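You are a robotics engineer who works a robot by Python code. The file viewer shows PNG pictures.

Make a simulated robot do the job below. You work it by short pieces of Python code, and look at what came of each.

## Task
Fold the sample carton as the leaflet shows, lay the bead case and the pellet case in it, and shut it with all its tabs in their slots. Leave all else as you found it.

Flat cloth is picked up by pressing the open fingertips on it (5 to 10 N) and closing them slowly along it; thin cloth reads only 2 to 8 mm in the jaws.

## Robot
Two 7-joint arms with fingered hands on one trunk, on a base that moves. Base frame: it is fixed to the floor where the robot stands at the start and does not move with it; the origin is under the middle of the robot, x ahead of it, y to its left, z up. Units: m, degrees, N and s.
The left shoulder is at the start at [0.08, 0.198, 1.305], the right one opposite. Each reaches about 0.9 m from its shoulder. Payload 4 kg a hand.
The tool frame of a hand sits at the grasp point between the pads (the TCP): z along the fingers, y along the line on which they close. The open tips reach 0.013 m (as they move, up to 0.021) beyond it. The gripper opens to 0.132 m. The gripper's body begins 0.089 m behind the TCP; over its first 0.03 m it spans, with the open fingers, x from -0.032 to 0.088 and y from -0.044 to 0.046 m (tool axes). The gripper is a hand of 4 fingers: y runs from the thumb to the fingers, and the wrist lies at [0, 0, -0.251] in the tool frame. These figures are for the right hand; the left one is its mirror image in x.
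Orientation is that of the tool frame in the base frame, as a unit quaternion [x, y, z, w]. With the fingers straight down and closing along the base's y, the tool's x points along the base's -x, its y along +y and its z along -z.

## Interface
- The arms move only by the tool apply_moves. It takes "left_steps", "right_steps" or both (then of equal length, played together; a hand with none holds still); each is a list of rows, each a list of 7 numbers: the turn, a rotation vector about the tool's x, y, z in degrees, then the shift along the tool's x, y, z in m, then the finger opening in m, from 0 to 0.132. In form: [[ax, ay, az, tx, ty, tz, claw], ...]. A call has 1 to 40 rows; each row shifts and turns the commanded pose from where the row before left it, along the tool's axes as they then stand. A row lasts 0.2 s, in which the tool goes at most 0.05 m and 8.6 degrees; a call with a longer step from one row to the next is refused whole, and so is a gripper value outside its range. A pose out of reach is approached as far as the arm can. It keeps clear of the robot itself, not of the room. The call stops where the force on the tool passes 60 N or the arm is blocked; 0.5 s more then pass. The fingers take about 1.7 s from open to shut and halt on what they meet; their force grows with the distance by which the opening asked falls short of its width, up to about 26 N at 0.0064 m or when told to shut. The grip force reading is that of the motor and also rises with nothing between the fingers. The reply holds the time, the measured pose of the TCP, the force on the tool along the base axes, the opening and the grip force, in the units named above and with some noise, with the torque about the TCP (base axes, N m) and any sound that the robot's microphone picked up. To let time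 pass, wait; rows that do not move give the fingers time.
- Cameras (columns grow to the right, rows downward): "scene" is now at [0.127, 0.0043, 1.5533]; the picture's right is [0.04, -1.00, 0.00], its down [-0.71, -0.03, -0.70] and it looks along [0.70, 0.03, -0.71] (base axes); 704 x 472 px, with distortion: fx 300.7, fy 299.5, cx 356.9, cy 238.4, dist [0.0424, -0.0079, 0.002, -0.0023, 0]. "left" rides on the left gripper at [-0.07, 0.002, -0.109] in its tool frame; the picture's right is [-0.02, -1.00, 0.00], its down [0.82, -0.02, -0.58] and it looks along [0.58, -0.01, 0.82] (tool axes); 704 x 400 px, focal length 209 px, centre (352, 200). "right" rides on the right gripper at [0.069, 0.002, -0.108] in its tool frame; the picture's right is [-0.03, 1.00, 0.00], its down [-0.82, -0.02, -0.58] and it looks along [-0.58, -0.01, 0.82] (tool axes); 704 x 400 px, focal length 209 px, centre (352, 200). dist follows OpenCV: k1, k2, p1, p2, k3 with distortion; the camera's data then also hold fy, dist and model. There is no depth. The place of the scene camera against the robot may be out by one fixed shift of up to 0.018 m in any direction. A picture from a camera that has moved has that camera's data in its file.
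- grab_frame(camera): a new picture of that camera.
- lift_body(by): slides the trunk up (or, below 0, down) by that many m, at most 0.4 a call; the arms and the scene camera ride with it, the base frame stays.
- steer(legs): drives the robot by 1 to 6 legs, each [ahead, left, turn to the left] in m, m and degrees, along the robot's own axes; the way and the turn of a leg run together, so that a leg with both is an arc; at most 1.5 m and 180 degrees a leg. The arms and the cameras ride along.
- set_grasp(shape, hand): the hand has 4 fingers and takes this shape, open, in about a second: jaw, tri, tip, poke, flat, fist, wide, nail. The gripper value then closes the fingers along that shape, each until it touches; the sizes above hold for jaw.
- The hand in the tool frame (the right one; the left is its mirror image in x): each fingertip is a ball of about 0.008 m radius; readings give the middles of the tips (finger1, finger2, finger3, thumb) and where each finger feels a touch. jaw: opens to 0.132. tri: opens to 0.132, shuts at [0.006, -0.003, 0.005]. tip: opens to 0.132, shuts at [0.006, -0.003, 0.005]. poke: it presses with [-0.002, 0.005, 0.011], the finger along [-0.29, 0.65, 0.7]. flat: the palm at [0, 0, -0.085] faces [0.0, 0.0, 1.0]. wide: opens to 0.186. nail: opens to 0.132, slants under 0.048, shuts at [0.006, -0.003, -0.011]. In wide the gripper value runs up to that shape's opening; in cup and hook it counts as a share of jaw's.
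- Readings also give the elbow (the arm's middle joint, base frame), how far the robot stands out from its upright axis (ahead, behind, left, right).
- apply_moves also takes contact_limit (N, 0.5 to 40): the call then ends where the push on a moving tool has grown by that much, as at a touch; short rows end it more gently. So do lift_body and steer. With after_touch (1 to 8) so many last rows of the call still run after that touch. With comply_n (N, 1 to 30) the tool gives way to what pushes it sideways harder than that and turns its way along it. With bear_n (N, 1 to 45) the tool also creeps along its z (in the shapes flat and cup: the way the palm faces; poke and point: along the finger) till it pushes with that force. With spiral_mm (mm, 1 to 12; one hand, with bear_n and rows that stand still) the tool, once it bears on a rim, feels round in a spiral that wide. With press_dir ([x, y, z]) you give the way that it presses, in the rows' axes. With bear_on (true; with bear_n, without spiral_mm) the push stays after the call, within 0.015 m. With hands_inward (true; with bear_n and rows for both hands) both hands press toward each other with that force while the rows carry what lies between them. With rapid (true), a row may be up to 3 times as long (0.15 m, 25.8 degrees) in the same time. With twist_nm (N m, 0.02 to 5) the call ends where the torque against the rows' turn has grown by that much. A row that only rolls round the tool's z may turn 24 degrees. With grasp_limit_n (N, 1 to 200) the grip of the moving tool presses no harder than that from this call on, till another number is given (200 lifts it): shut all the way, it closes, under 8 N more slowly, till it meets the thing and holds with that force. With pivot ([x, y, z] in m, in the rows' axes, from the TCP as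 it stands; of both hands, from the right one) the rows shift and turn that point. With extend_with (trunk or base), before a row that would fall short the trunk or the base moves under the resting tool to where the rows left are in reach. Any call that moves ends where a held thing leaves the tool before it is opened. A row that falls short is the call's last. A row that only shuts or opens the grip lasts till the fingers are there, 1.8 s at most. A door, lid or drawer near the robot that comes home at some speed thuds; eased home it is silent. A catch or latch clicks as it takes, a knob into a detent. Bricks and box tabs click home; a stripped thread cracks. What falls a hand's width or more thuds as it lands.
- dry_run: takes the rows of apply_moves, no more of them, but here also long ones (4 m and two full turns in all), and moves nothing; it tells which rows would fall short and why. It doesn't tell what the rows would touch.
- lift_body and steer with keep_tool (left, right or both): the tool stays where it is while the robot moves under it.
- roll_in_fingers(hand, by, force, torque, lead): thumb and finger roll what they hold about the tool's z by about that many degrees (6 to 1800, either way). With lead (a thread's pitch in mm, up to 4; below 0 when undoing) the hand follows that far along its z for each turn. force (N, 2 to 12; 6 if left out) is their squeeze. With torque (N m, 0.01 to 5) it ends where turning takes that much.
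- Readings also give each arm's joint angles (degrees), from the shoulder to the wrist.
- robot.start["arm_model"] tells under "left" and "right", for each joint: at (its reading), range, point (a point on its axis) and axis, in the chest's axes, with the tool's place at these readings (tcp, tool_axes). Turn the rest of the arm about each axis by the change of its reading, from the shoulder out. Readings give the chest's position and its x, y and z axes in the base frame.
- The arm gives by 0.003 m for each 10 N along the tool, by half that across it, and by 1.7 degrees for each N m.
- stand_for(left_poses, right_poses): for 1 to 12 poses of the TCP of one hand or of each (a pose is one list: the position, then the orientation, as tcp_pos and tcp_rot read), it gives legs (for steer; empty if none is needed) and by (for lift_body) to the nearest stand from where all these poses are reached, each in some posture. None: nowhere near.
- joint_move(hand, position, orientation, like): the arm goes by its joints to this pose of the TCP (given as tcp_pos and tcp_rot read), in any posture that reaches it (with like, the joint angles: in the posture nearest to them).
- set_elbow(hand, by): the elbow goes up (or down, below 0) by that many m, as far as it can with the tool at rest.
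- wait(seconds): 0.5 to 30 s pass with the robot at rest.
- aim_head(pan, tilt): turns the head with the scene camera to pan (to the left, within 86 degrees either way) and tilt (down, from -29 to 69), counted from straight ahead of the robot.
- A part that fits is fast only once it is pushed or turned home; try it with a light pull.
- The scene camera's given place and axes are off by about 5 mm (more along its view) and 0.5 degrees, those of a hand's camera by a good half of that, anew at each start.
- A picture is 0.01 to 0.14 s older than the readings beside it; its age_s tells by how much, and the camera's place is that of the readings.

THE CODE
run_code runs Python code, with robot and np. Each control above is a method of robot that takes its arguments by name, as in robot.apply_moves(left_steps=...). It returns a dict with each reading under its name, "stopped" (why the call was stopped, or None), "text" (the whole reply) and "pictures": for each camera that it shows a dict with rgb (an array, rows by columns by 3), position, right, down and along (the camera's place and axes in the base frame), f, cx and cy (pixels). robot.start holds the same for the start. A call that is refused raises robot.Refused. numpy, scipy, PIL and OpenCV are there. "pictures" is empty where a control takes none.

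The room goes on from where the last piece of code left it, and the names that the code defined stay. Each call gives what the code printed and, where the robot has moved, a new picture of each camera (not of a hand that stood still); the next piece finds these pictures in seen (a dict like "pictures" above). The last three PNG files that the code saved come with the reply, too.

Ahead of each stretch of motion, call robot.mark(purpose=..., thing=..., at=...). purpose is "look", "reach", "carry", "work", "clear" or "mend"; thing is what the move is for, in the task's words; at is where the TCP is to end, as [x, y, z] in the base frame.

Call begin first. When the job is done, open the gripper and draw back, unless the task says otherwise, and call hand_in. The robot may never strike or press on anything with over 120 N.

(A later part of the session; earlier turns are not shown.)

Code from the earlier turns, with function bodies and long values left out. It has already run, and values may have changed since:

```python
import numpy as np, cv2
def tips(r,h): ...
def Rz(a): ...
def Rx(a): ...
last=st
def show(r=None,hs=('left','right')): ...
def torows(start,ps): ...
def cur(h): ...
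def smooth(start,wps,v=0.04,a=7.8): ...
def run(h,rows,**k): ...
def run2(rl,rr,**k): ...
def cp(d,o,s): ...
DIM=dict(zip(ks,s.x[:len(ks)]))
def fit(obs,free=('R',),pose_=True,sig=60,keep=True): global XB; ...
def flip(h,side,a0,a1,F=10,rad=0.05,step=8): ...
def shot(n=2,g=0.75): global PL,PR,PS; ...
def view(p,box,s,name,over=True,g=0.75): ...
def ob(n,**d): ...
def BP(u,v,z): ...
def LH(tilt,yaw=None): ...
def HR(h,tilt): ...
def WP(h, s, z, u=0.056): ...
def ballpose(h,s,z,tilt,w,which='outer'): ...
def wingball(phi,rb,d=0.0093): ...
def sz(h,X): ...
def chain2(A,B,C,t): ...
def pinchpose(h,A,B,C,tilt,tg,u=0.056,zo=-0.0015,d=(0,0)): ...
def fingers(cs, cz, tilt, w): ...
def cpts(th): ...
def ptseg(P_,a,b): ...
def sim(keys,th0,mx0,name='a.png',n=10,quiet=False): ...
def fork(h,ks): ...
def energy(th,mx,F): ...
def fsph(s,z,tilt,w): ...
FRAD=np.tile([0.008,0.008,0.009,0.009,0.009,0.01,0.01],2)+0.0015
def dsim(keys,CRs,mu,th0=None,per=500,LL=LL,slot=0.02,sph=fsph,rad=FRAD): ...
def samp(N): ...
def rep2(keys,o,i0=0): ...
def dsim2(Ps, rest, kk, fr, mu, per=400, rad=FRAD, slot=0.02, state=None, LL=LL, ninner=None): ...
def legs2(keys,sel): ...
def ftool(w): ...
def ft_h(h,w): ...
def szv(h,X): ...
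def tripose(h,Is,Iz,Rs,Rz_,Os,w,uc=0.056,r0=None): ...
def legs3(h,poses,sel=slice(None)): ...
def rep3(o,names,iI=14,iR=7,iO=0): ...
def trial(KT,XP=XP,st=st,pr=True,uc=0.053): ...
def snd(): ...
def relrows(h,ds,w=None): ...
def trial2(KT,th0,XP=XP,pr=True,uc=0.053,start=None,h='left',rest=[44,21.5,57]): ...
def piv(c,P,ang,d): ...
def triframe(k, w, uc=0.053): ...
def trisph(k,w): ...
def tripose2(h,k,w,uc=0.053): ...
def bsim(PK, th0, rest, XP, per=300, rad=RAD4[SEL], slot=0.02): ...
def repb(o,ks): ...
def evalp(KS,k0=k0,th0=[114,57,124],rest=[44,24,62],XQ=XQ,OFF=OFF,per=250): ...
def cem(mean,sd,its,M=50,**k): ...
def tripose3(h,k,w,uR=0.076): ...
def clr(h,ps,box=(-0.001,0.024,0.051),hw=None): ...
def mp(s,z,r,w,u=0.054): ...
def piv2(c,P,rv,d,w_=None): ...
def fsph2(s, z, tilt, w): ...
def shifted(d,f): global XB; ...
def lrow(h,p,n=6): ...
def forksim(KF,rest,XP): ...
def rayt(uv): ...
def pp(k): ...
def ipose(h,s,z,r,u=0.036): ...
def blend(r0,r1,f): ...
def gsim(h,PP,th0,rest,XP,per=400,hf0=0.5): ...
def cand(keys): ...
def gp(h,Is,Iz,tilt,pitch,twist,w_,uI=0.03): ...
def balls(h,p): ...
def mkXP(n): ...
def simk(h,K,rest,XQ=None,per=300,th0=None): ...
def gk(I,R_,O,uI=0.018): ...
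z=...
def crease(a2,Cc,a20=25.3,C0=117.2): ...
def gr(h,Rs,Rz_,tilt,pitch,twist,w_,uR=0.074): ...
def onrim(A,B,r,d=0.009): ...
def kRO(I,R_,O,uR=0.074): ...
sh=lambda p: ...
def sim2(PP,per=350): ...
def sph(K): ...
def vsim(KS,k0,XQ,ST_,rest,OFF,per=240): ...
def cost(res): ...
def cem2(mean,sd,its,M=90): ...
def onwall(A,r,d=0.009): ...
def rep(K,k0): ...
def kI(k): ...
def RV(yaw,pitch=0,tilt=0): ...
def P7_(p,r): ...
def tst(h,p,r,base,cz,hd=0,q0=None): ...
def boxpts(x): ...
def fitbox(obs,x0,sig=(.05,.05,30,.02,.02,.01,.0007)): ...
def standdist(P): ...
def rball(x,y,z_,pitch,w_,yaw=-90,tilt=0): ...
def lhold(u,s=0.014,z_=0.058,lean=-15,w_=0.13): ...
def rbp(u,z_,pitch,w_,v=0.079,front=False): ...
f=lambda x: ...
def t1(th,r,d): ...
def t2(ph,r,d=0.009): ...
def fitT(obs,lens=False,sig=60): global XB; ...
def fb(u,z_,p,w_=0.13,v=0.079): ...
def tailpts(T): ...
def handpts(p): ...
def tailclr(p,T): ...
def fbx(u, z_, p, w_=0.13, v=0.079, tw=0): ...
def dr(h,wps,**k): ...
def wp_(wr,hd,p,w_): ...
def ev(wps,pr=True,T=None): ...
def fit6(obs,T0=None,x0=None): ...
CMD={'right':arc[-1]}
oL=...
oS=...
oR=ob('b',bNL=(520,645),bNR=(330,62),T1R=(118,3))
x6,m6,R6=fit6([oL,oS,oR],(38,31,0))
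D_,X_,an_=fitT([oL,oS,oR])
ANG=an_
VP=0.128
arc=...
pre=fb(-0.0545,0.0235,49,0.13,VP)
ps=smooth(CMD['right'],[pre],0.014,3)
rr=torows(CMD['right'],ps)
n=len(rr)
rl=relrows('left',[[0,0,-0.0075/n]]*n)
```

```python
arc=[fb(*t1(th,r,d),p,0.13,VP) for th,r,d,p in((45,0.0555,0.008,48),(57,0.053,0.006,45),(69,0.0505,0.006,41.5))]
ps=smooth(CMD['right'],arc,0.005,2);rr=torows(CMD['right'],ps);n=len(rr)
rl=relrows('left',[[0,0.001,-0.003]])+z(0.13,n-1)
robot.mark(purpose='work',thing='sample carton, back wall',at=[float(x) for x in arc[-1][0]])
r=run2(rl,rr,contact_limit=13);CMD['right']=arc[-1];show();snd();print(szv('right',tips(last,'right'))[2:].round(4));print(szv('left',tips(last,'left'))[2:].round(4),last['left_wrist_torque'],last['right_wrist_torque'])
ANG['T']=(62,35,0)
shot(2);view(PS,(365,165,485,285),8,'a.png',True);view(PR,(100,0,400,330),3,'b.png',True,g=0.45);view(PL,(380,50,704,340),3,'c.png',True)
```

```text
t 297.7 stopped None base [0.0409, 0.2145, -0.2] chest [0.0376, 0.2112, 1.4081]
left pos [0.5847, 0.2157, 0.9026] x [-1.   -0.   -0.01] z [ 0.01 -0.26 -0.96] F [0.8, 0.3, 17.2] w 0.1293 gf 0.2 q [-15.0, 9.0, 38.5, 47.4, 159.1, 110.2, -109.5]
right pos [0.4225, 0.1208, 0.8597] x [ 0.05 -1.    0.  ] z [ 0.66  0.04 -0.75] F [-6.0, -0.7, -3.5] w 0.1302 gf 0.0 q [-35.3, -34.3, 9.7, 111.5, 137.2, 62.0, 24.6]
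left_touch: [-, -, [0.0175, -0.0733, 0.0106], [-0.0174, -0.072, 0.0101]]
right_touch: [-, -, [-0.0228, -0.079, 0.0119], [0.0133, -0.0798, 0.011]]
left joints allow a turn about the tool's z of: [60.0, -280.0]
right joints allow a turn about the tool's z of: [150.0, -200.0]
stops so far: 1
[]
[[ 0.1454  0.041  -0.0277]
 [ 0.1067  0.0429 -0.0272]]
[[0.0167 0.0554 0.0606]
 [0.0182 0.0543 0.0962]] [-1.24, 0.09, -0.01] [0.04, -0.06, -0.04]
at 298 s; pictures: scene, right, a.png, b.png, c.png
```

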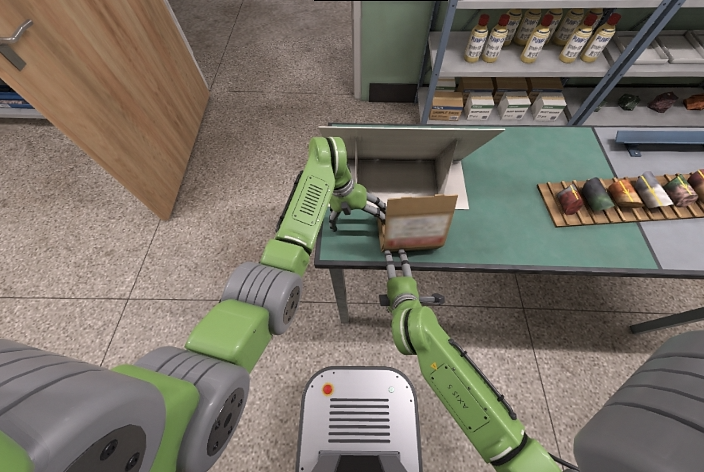

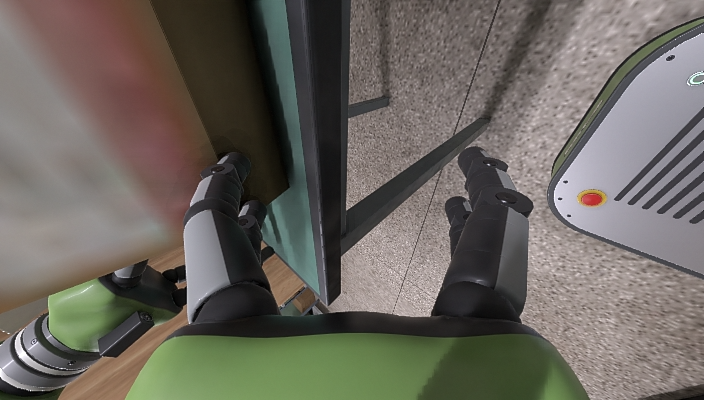

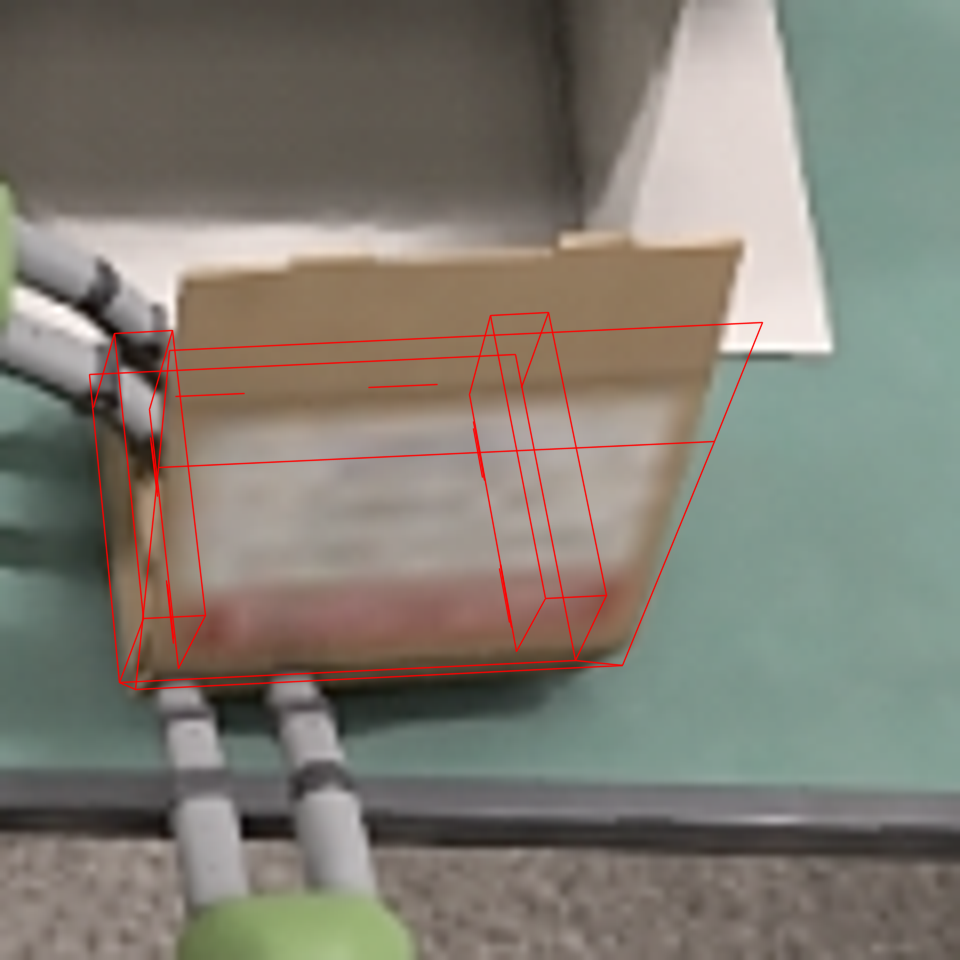

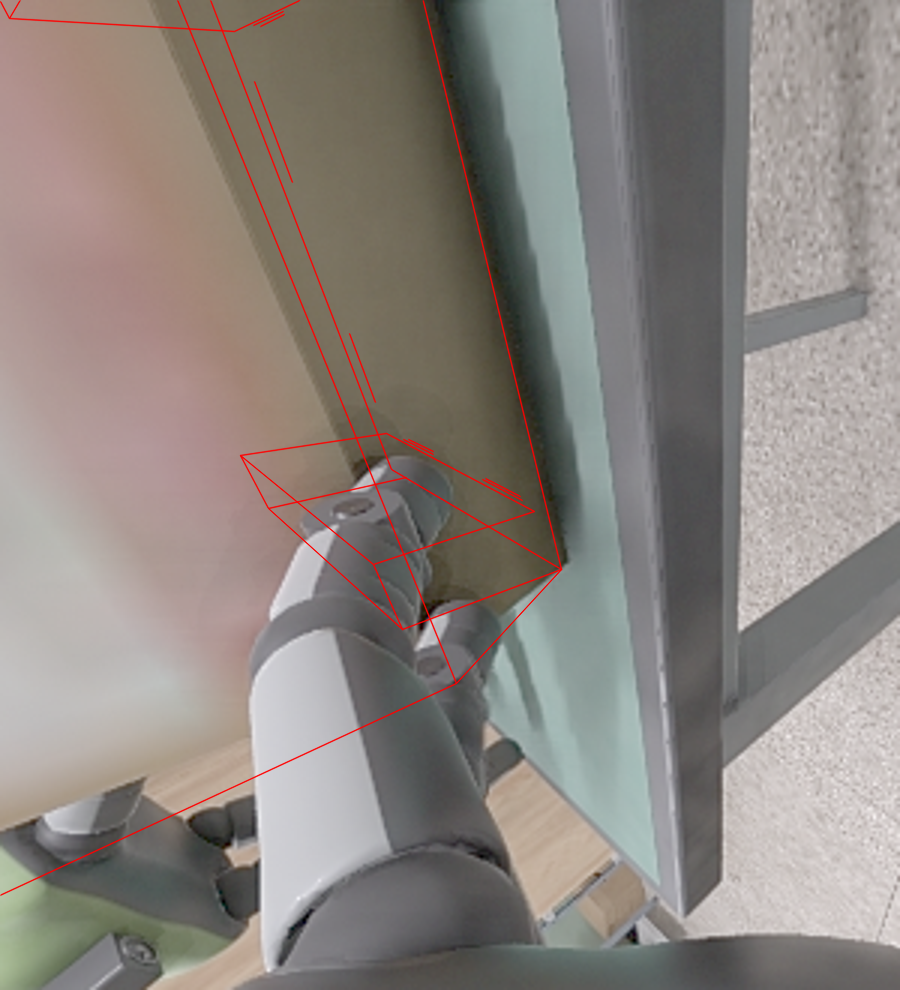

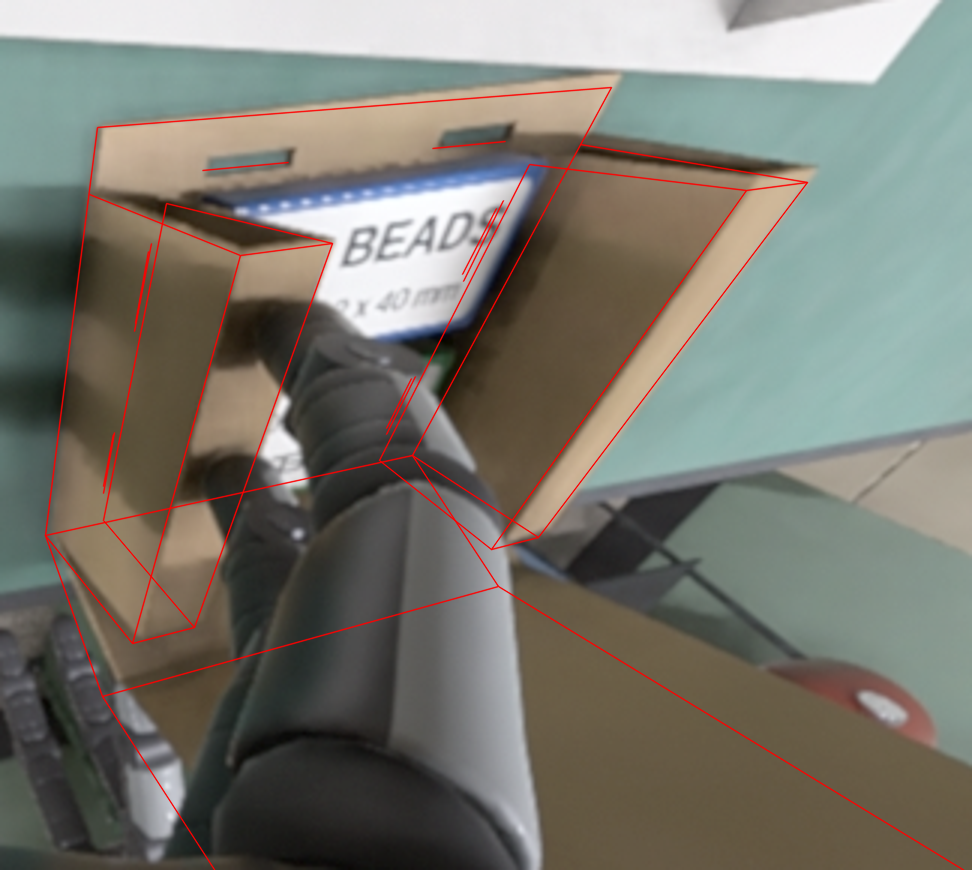

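```python
arc=[fb(-0.0135,0.0475,39,0.13,VP),fb(-0.005,0.048,37,0.13,VP),fb(-0.0005,0.0475,36.5,0.13,VP)]
ps=smooth(CMD['right'],arc,0.004,1.5);rr=torows(CMD['right'],ps);n=len(rr)
print(n,robot.dry_run(right_steps=rr)['text'][:22])
robot.mark(purpose='work',thing='sample carton, back wall',at=[float(x) for x in arc[-1][0]])
r=run('right',rr,contact_limit=5);CMD['right']=arc[-1];show();snd();print(szv('right',tips(last,'right'))[2:].round(4));print(szv('left',tips(last,'left'))[2:].round(4),last['left_wrist_torque'],last['right_wrist_torque'])
ANG['T']=(90,35,0)
shot(2);view(PS,(365,155,485,275),8,'a.png',True);view(PR,(0,0,400,400),2.4,'b.png',True,g=0.45);view(PL,(380,50,704,400),2.8,'c.png',True)
```

```text
6 every row is in reach

t 299.6 stopped stopped in row 6 (right hand): the force on the tool changed by as much as was asked; the commanded pose now lies on the row's line, as far along as the tool got base [0.0411, 0.2145, -0.2] chest [0.0399, 0.2111, 1.4068]
left pos [0.5884, 0.215, 0.9058] x [-1.   -0.   -0.01] z [ 0.01 -0.28 -0.96] F [1.8, -1.2, 5.2] w 0.1293 gf 0.0 q [-14.6, 8.8, 38.6, 48.0, 160.0, 110.0, -109.6]
right pos [0.4393, 0.124, 0.869] x [ 0.06 -1.   -0.  ] z [ 0.61  0.04 -0.79] F [-0.1, -0.4, 1.0] w 0.1306 gf 0.0 q [-31.2, -32.4, 12.6, 111.4, 141.9, 68.5, 13.8]
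left_touch: [-, -, [0.0193, -0.0669, 0.0126], [-0.0194, -0.0669, 0.013]]
right_touch: [-, -, [-0.0136, -0.0841, 0.0097], -]
right joints allow a turn about the tool's z of: [160.0, -190.0]
stops so far: 1
stopped in row 6 (right hand): the force on the tool changed by as much as was asked; the commanded pose now lies on the row's line, as far along as the tool got
[]
[[ 0.1477  0.0516 -0.0056]
 [ 0.1111  0.0493 -0.0055]]
[[0.0144 0.057  0.0634]
 [0.0151 0.0569 0.1009]] [-0.34, -0.02, 0.15] [-0.03, -0.05, 0.0]
at 300 s; pictures: scene, right, left, a.png, b.png, c.png
```

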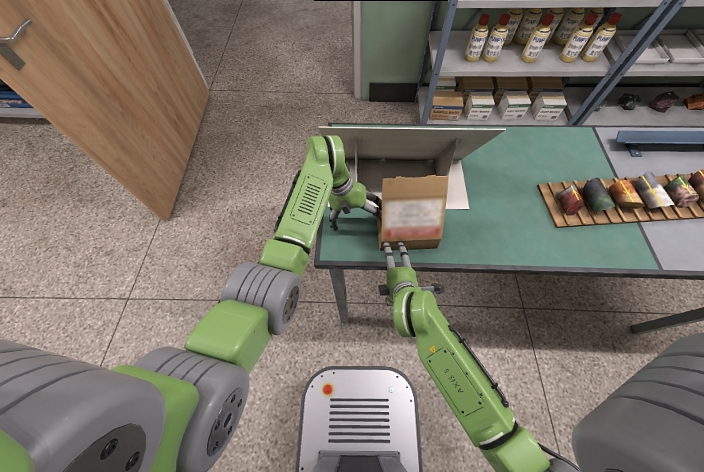

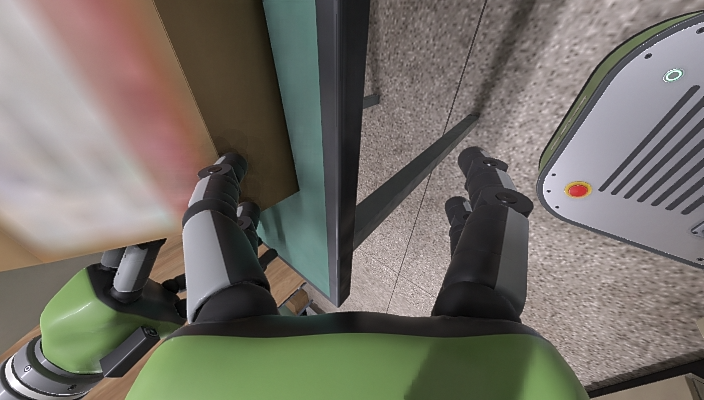

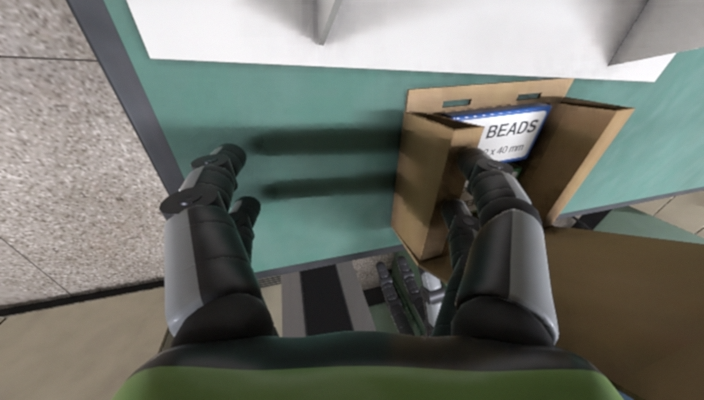

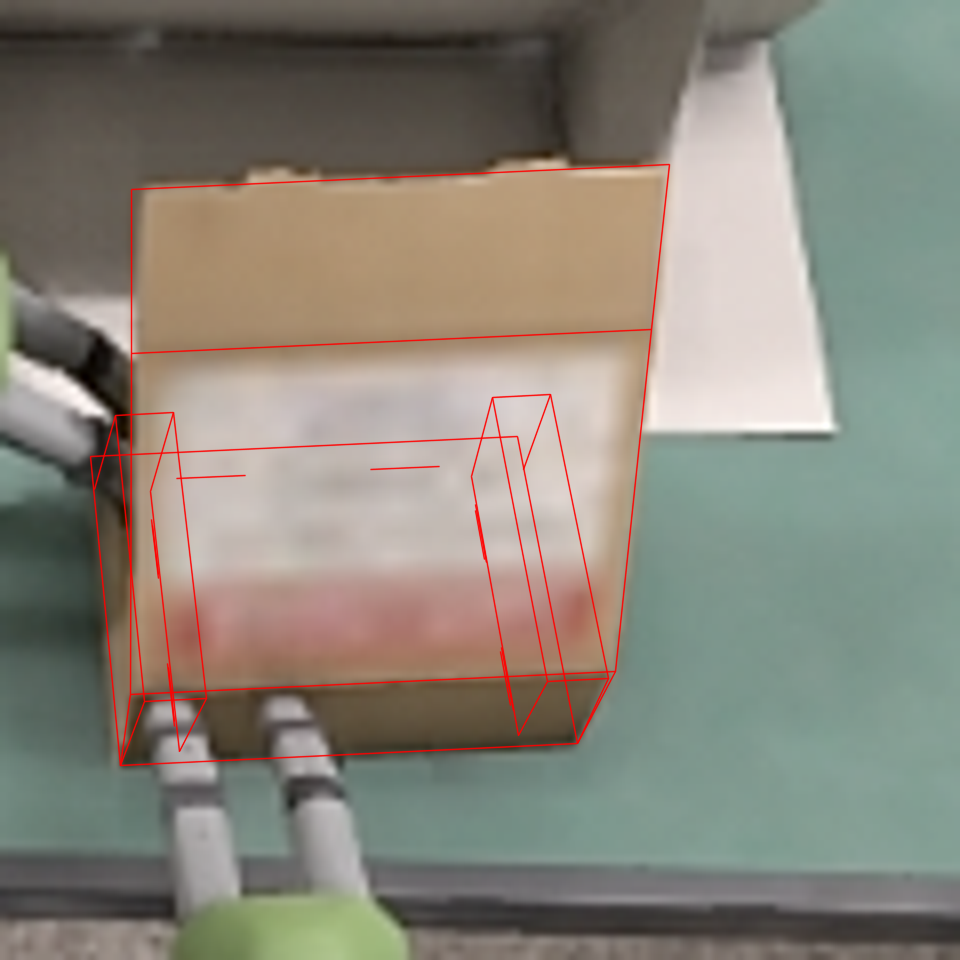

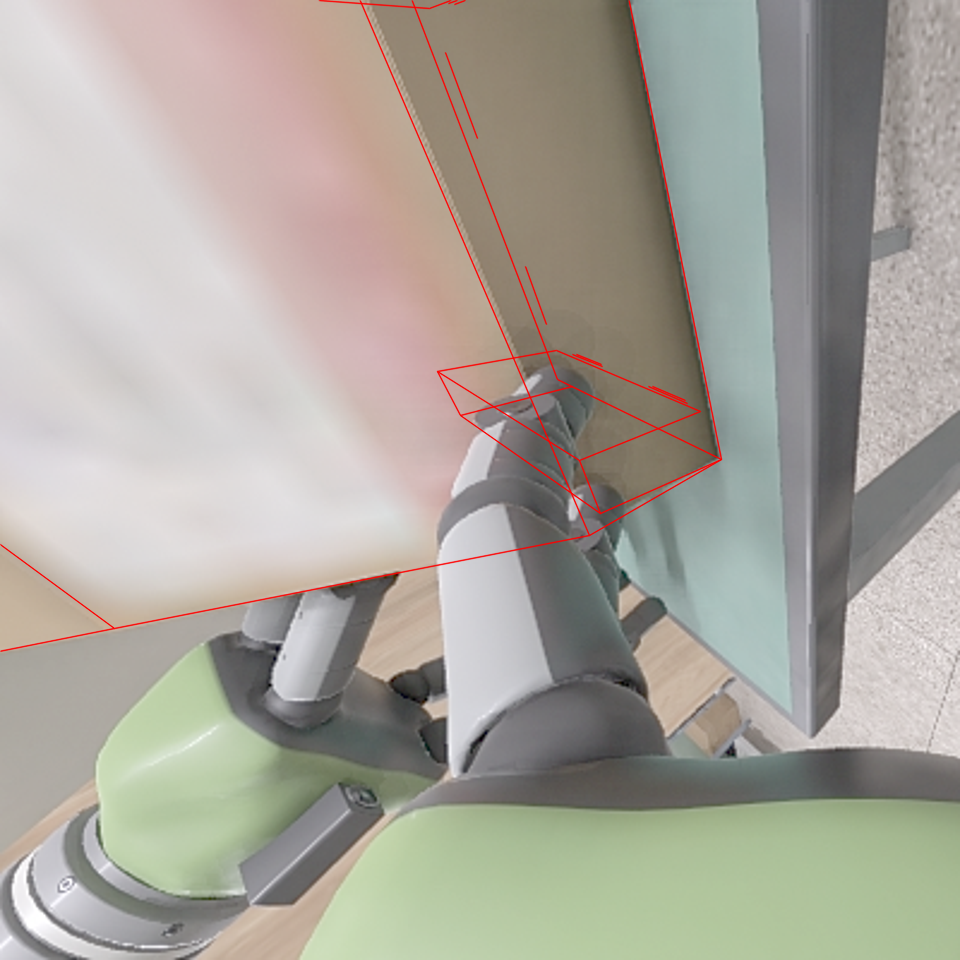

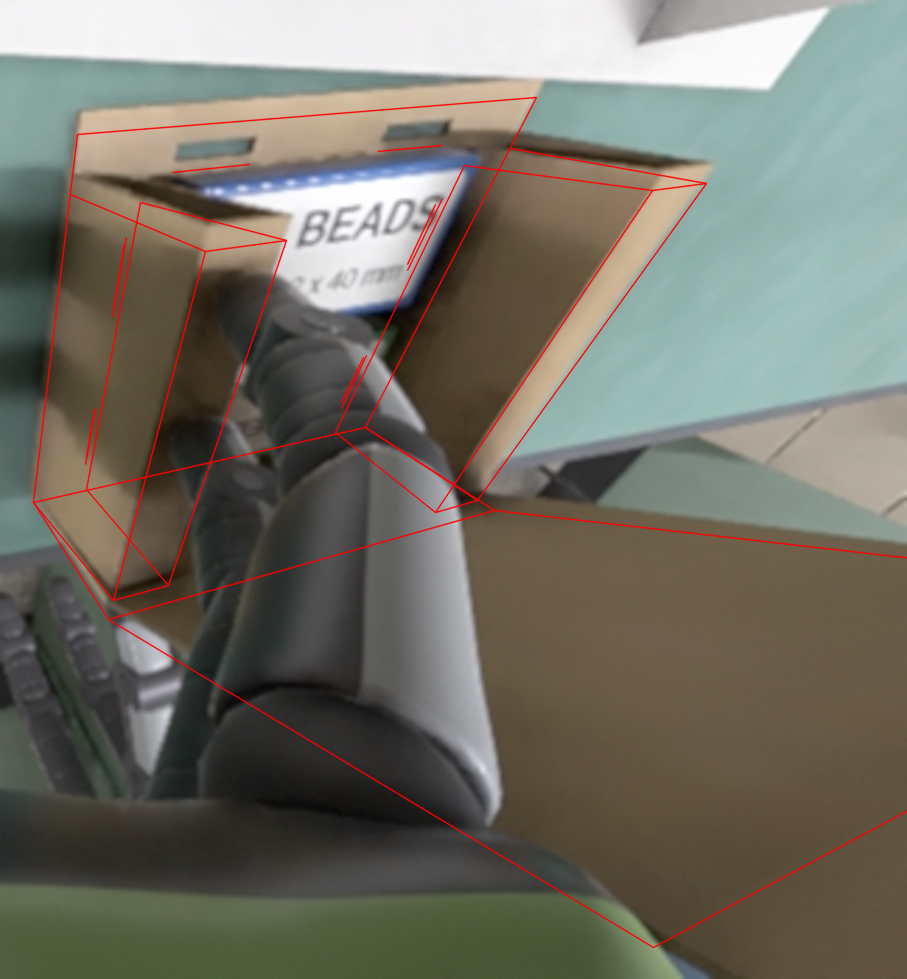

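```python
view(PS,(365,155,485,275),8,'a.png',False);view(PR,(0,0,400,400),2.4,'b.png',False,g=0.45);view(PL,(380,50,704,400),3.2,'c.png',False)
def lclr(T,p=None):
    p=p or cur('left');P=ft_h('left',p[2]);X=p[0]+p[1].apply(P);q=szv('right',X);rad=np.tile(FRAD[:7],4)-0.0015;C=tailpts(T);best=[]
    for a,b in zip(C[1:],C[2:]):
        Y=q[:,[2,1]];t=np.clip((Y-a)@(b-a)/((b-a)@(b-a)),0,1);d=np.linalg.norm(Y-a-t[:,None]*(b-a),axis=1);dv=np.maximum(q[:,0]-0.158,0);best.append(np.hypot(d,dv)-rad-0.001)
    return round(np.min(best)*1e3)
print([(a,lclr((90,a,0))) for a in range(35,80,5)])
print(szv('right',cur('left')[0]+cur('left')[1].apply(ft_h('left',0.13)))[14:21].round(3),FRAD)
```

```text
[(35, 12), (40, 5), (45, -2), (50, -6), (55, -10), (60, -9), (65, -9), (70, -10), (75, -10)]
[[0.141 0.06  0.064]
 [0.143 0.07  0.064]
 [0.146 0.08  0.064]
 [0.152 0.09  0.064]
 [0.158 0.099 0.064]
 [0.163 0.108 0.065]
 [0.186 0.123 0.066]] [0.0095 0.0095 0.0105 0.0105 0.0105 0.0115 0.0115 0.0095 0.0095 0.0105
 0.0105 0.0105 0.0115 0.0115]
at 300 s; pictures: a.png, b.png, c.png
```

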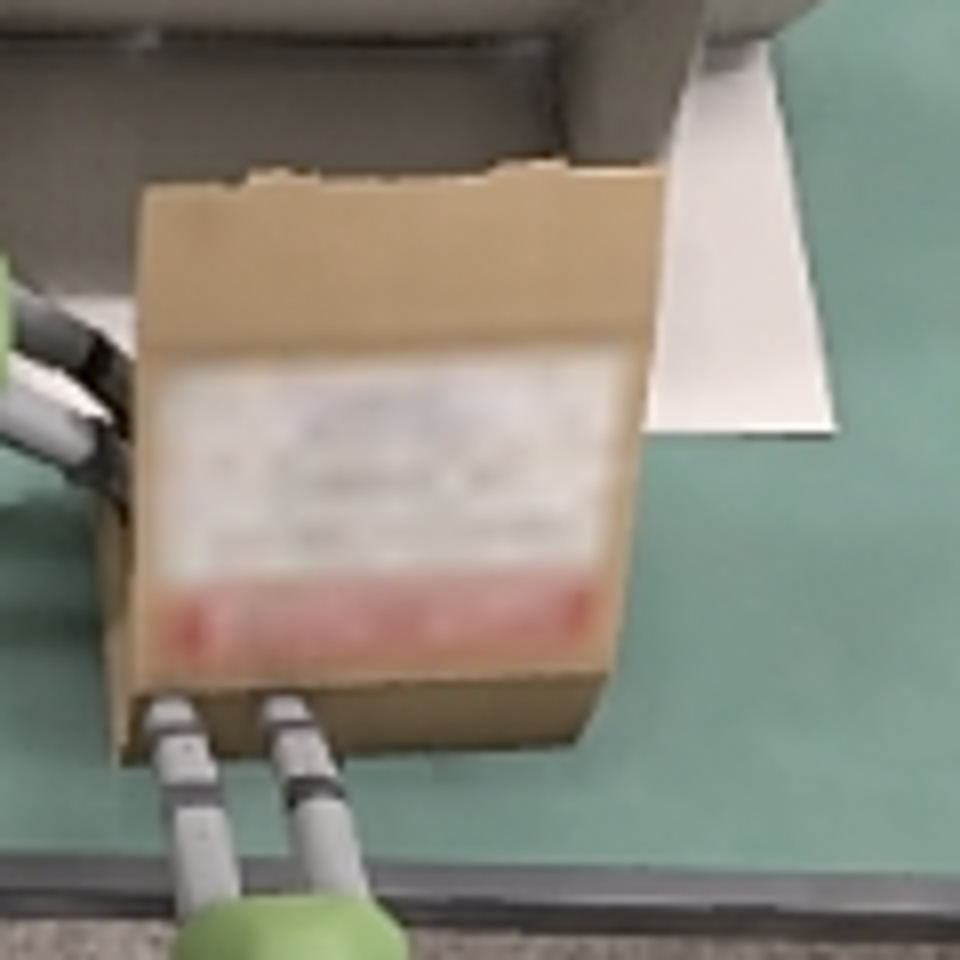

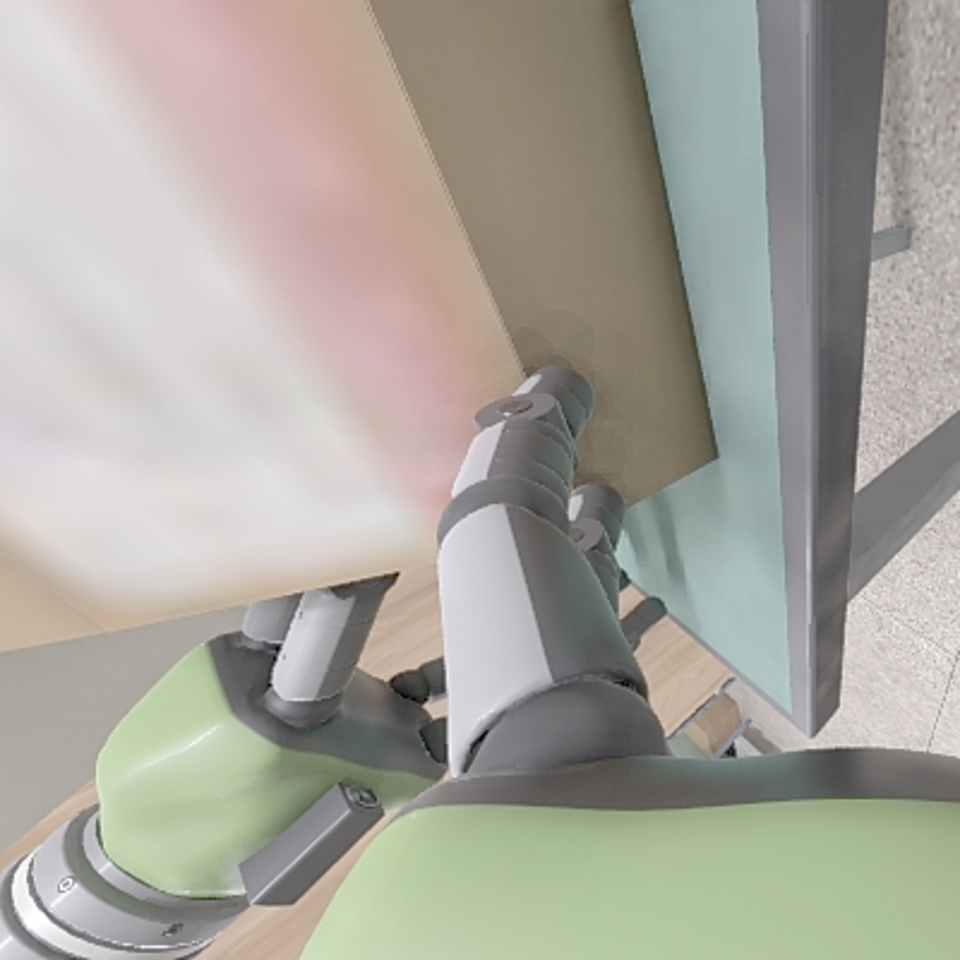

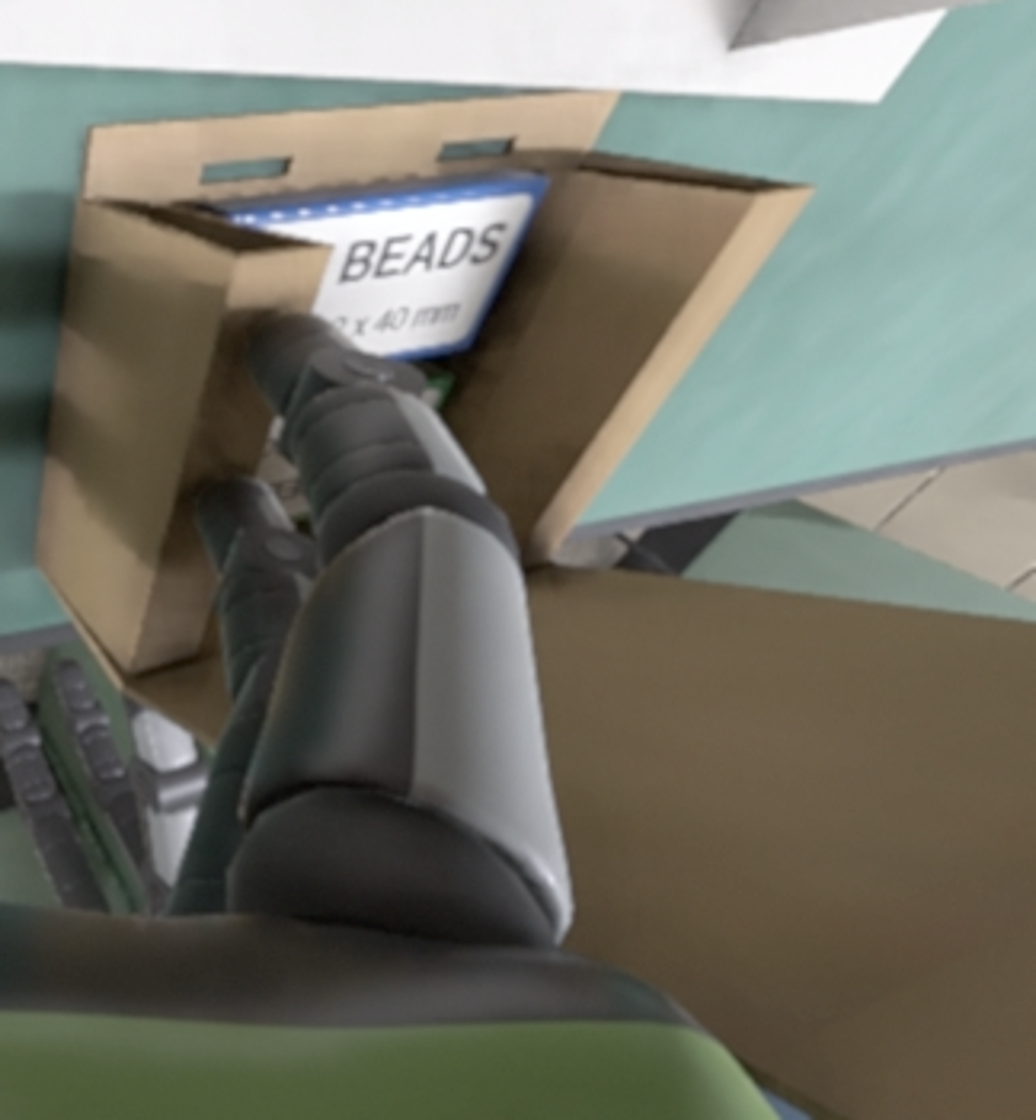

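```python
oL=ob('c',bFL=(91,127),bFR=(620,91),LAf=(82,198),LBf=(233,253),LCf=(334,245),LBn=(133,673),bNL=(38,562),T1L=(122,688),RBf=(815,186),RCf=(752,193),LF0=(201,173),LF1=(291,166),RF1=(440,151),RF0=(513,145))
oS=ob('a',T3R=(667,168),T3L=(146,186),T1L=(134,692),T1R=(610,672),bNR=(578,742),bNL=(121,762),T2R=(650,330),T2L=(139,352))
oR=ob('b',bNL=(719,456),T2L=(113,629))
x6,m6,R6=fit6([oL,oS,oR],(88,35,0))
D_,X_,an_=fitT([oL,oS,oR],lens=True);D_,X_,an_=fitT([oL,oS,oR]);XB=X_;ANG=an_
print(szv('right',tips(last,'right')).round(4));print(szv('left',tips(last,'left')).round(4));print([(a,lclr((ANG['T'][0],a,0))) for a in range(35,60,5)])
```

```text
pos [ 0.5185 -0.001   0.8619] yaw,pitch,roll [ 2.8  0.1 -0.5] T [89.7 33.3 -4.8] walls [96.  92.8] rms 0.55
[ 0.5189 -0.0003  2.8953] T [88.5 34.1  0.3] walls [94.9 94.1] [0.0513 0.1173 0.0511] rms 0.73
[0.5188 0.0001 2.8154] T [88.2 36.1 -6.8] walls [95.2 93.8] [0.054 0.117 0.051] rms 0.9
[[ 0.1096 -0.0422 -0.1275]
 [ 0.1445 -0.0414 -0.1278]
 [ 0.147   0.0516 -0.011 ]
 [ 0.1105  0.0493 -0.0108]]
[[-0.1205  0.019   0.1011]
 [-0.1228  0.0187  0.0654]
 [ 0.0149  0.057   0.058 ]
 [ 0.0155  0.0569  0.0955]]
[(35, 11), (40, 4), (45, -2), (50, -6), (55, -9)]
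at 300 s; pictures: none, as the robot has not moved
```

```python
DIM['T1']=0.052
def tailpts(T):
    a=np.radians(np.cumsum(T));L=np.array([DIM['T1'],0.117,0.054]);return np.vstack([[0,0],np.cumsum(np.stack([-L*np.cos(a),L*np.sin(a)],1),0)])
def t2(ph,r,d=0.009): a=np.radians(ph);return -0.001+r*np.sin(a)-d*np.cos(a),DIM['T1']+r*np.cos(a)+d*np.sin(a)
ANG['T']=(88.5,34.5,0)
cl=cur('left');piv=tips(last,'left')[2:].mean(0);Uv=Rz(XB[2]).apply([1,0,0]);Vv=Rz(XB[2]).apply([0,1,0])
def lp(du,dv,dz,yaw): return (piv+Rz(yaw).apply(cl[0]-piv)+du*Uv+dv*Vv+[0,0,dz],Rz(yaw)*cl[1],0.13)
pl=[lp(0,0,-0.002,0)]+[lp(-0.033*f,0,-0.002,-3.5*f) for f in(0.12,0.32,0.55,0.77,0.93,1)]+[lp(-0.032,0,0.004,-3.5),lp(-0.031,0.003,0.009,-3.5),lp(-0.034,0.018,0.013,-3.5),lp(-0.042,0.033,0.017,-3.5),lp(-0.05,0.04,0.019,-3.5)]
rl=torows(cl,pl)
cr=cur('right')
wr=[fb(-0.015,0.075,35,0.13,0.122),fb(-0.012,0.115,31,0.13,0.1),fb(0.008,0.143,26,0.13,0.079)]
pr=smooth(cr,wr,0.011,3);print(len(pr),len(pl))
while len(pr)<len(pl): pr.append(pr[-1])
rr=torows(cr,pr)
XB0=XB.copy();o=[]
for a,b,du in zip(pr,pl,[0,0.004,0.0106,0.018,0.0254,0.031]+[0.033]*6):
    XB=XB0.copy();XB[:2]-=du*Uv[:2];o.append((tailclr(a,ANG['T'])[0],lclr(ANG['T'],b)))
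XB=XB0;print(o)
t=robot.dry_run(left_steps=rl,right_steps=rr)['text'];print(t[:200])
if t.startswith('every row') and len(rr)==len(rl) and min(x[0] for x in o[1:])>=3:
    robot.mark(purpose='work',thing='sample carton',at=[float(x) for x in pl[6][0]])
    run2(rl,rr);CMD={'right':pr[-1],'left':pl[-1]};show();snd()
    XB[:2]-=0.03*Uv[:2]
    shot(3);view(PS,(365,165,485,285),8,'a.png',False);view(PR,(0,0,400,400),2.4,'b.png',False,g=0.6);view(PL,(380,50,704,400),3.2,'c.png',False)
```

```text
12 12
[(5, 11), (7, 11), (6, 11), (4, 11), (2, 12), (2, 12), (4, 12), (7, 10), (9, 9), (8, 15), (7, 18), (5, 20)]
every row is in reach
left fingertips at the last pose, as now bent (base frame): [[0.56, 0.319, 0.898], [0.524, 0.321, 0.898], [0.516, 0.184, 0.933], [0.553, 0.182, 0.933]]
right fingertips at the la
at 300 s; pictures: scene
```

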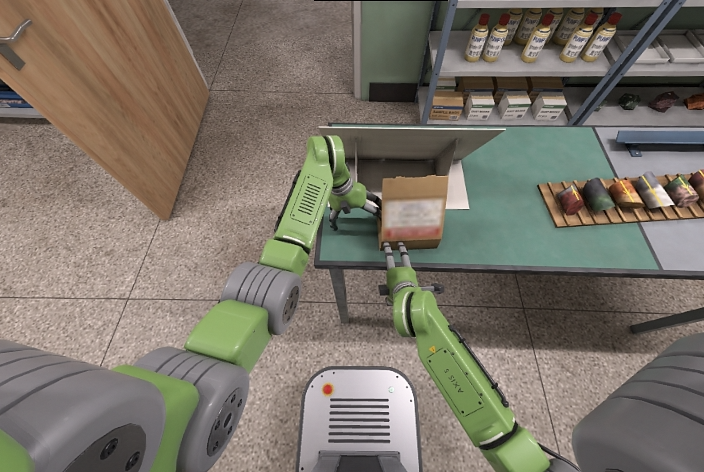

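```python
pl=[lp(0,0,-0.002,0)]+[lp(-0.033*f,0,-0.002,-3.5*f) for f in(0.12,0.32,0.55,0.77,0.93,1)]+[lp(-0.032,0,0.005,-3.5),lp(-0.031,0.002,0.012,-3.5),lp(-0.034,0.018,0.016,-3.5),lp(-0.042,0.033,0.019,-3.5),lp(-0.05,0.04,0.021,-3.5)]
rl=torows(cl,pl)
wr=[fb(-0.02,0.075,35,0.13,0.122),fb(-0.016,0.115,31,0.13,0.1),fb(0.006,0.143,26,0.13,0.079)]
pr=smooth(cr,wr,0.0115,3);print(len(pr),len(pl))
while len(pr)<len(pl): pr.append(pr[-1])
rr=torows(cr,pr)
XB0=XB.copy();o=[]
for a,b,du in zip(pr,pl,[0,0.004,0.0106,0.018,0.0254,0.031]+[0.033]*6):
    XB=XB0.copy();XB[:2]-=du*Uv[:2];o.append((tailclr(a,ANG['T'])[0],lclr(ANG['T'],b)))
XB=XB0;print(o)
t=robot.dry_run(left_steps=rl,right_steps=rr)['text'];print(t[:30])
if t.startswith('every row') and len(rr)==len(rl) and min(x[0] for x in o[1:])>=4:
    robot.mark(purpose='work',thing='sample carton',at=[float(x) for x in pl[6][0]])
    run2(rl,rr);CMD={'right':pr[-1],'left':pl[-1]};show();snd()
    XB[:2]-=0.03*Uv[:2]
    shot(3);view(PS,(365,165,485,285),8,'a.png',False);view(PR,(0,0,400,400),2.4,'b.png',False,g=0.6);view(PL,(380,50,704,400),3.2,'c.png',False)
```

```text
12 12
[(6, 11), (10, 11), (10, 11), (8, 11), (6, 12), (5, 12), (7, 12), (11, 9), (12, 7), (11, 14), (9, 17), (7, 20)]
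every row is in reach
left fin
t 302.9 stopped None base [0.041, 0.2145, -0.2] chest [0.0404, 0.2113, 1.4069]
left pos [0.5384, 0.2497, 0.9232] x [-1.    0.05 -0.01] z [-0.01 -0.27 -0.96] F [0.4, -0.2, -0.7] w 0.1301 gf 0.1 q [-11.9, -6.2, 49.6, 57.8, 153.8, 121.3, -120.1]
right pos [0.4541, 0.0758, 0.976] x [ 0.04 -1.    0.  ] z [ 0.42  0.01 -0.91] F [-0.4, 1.1, 0.0] w 0.1305 gf 0.1 q [-14.7, -32.4, 32.7, 116.9, 137.7, 113.1, -26.4]
left joints allow a turn about the tool's z of: [50.0, -290.0]
right joints allow a turn about the tool's z of: [200.0, -150.0]
stops so far: 1
[]
at 303 s; pictures: scene, right, left, a.png, b.png, c.png
```

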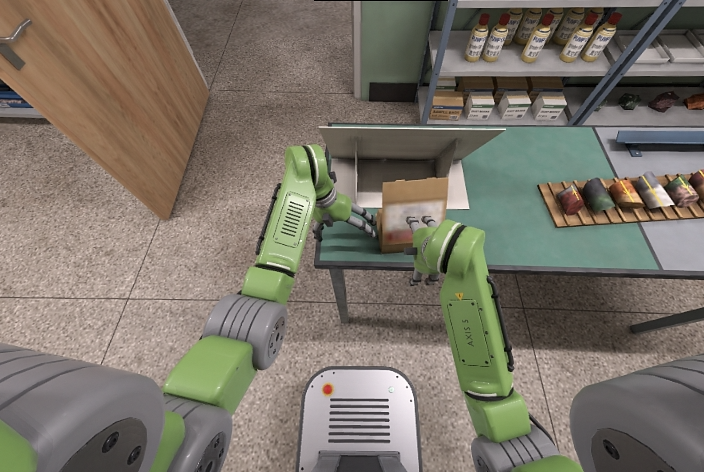

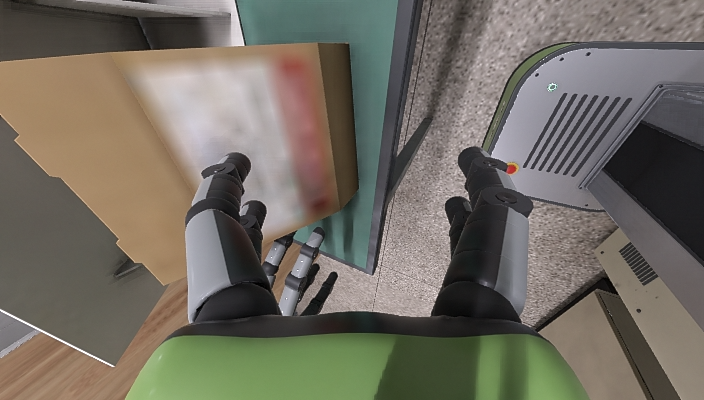

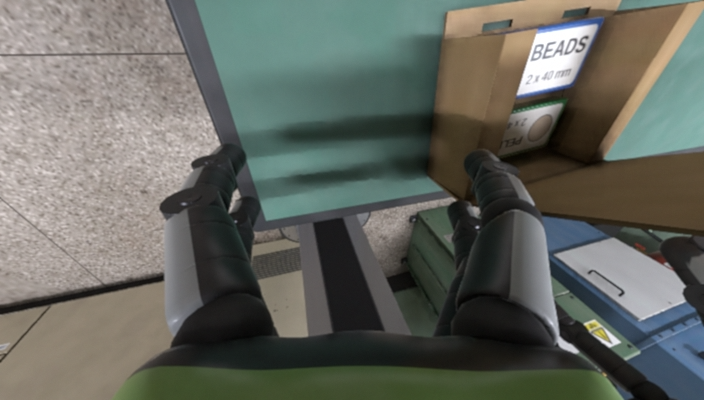

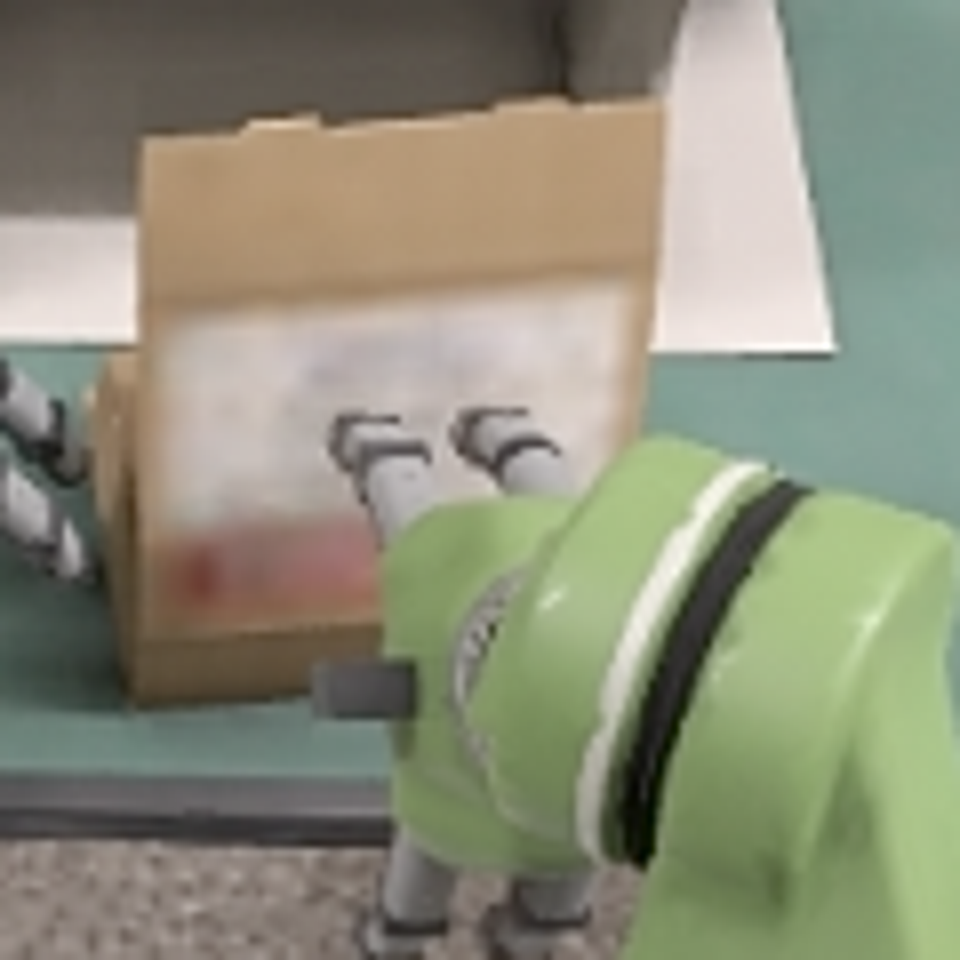

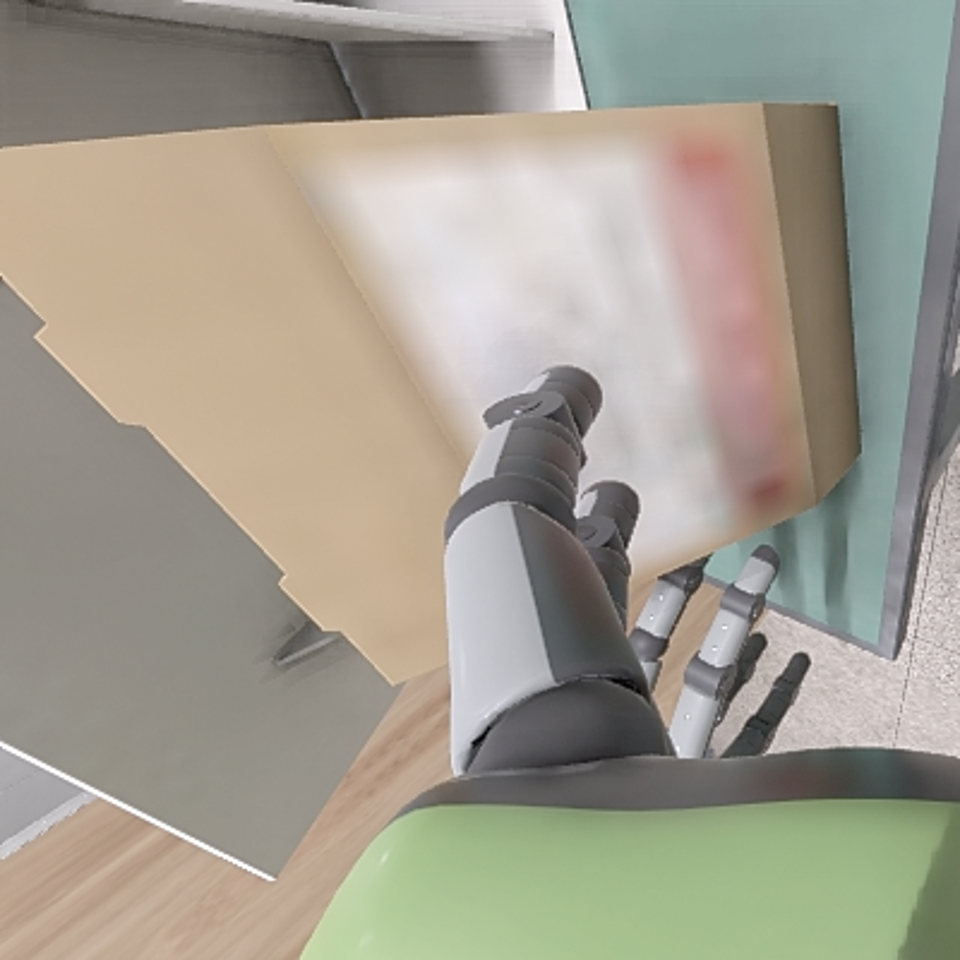

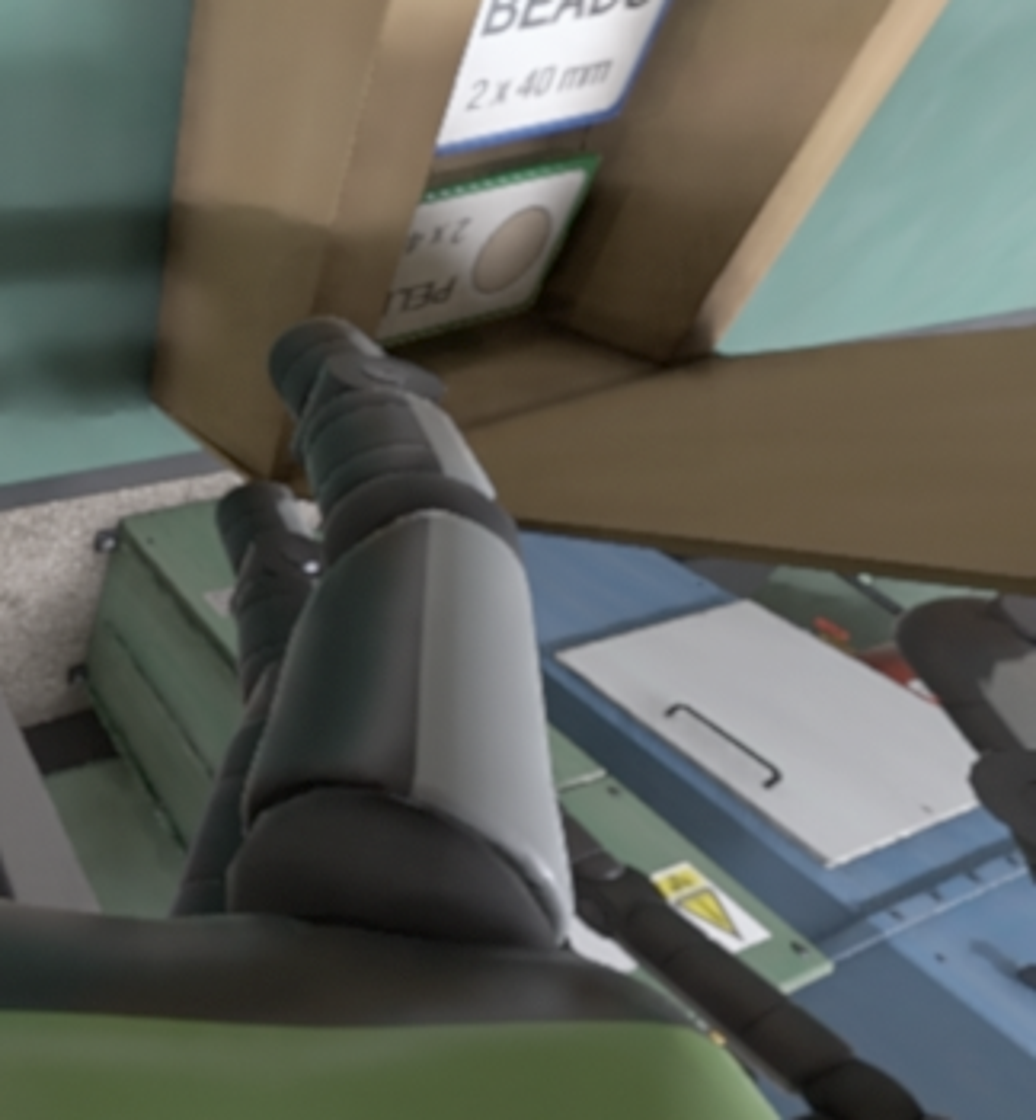

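```python
view(PL,(400,0,704,230),3.6,'d.png',False)
oR=ob('b',bNR=(836,104),bNL=(861,453),T1R=(763,102),T1L=(815,505),T2R=(268,125),T3L=(392,686))
oS=ob('a',T3R=(665,99),T3L=(143,140),T1L=(137,643),bNL=(133,710),T2L=(138,305),T2R=(657,260))
oL=ob('c',bNL=(151,399),RBn=(712,350),RCn=(690,335))
D_,X_,an_=fitT([oL,oS,oR],lens=True)
```

```text
[ 0.5166 -0.0011  5.4109] T [88.2 33.3  1.7] walls [91.  84.6] [0.0504 0.1176 0.0527] rms 1.89
at 303 s; pictures: d.png
```

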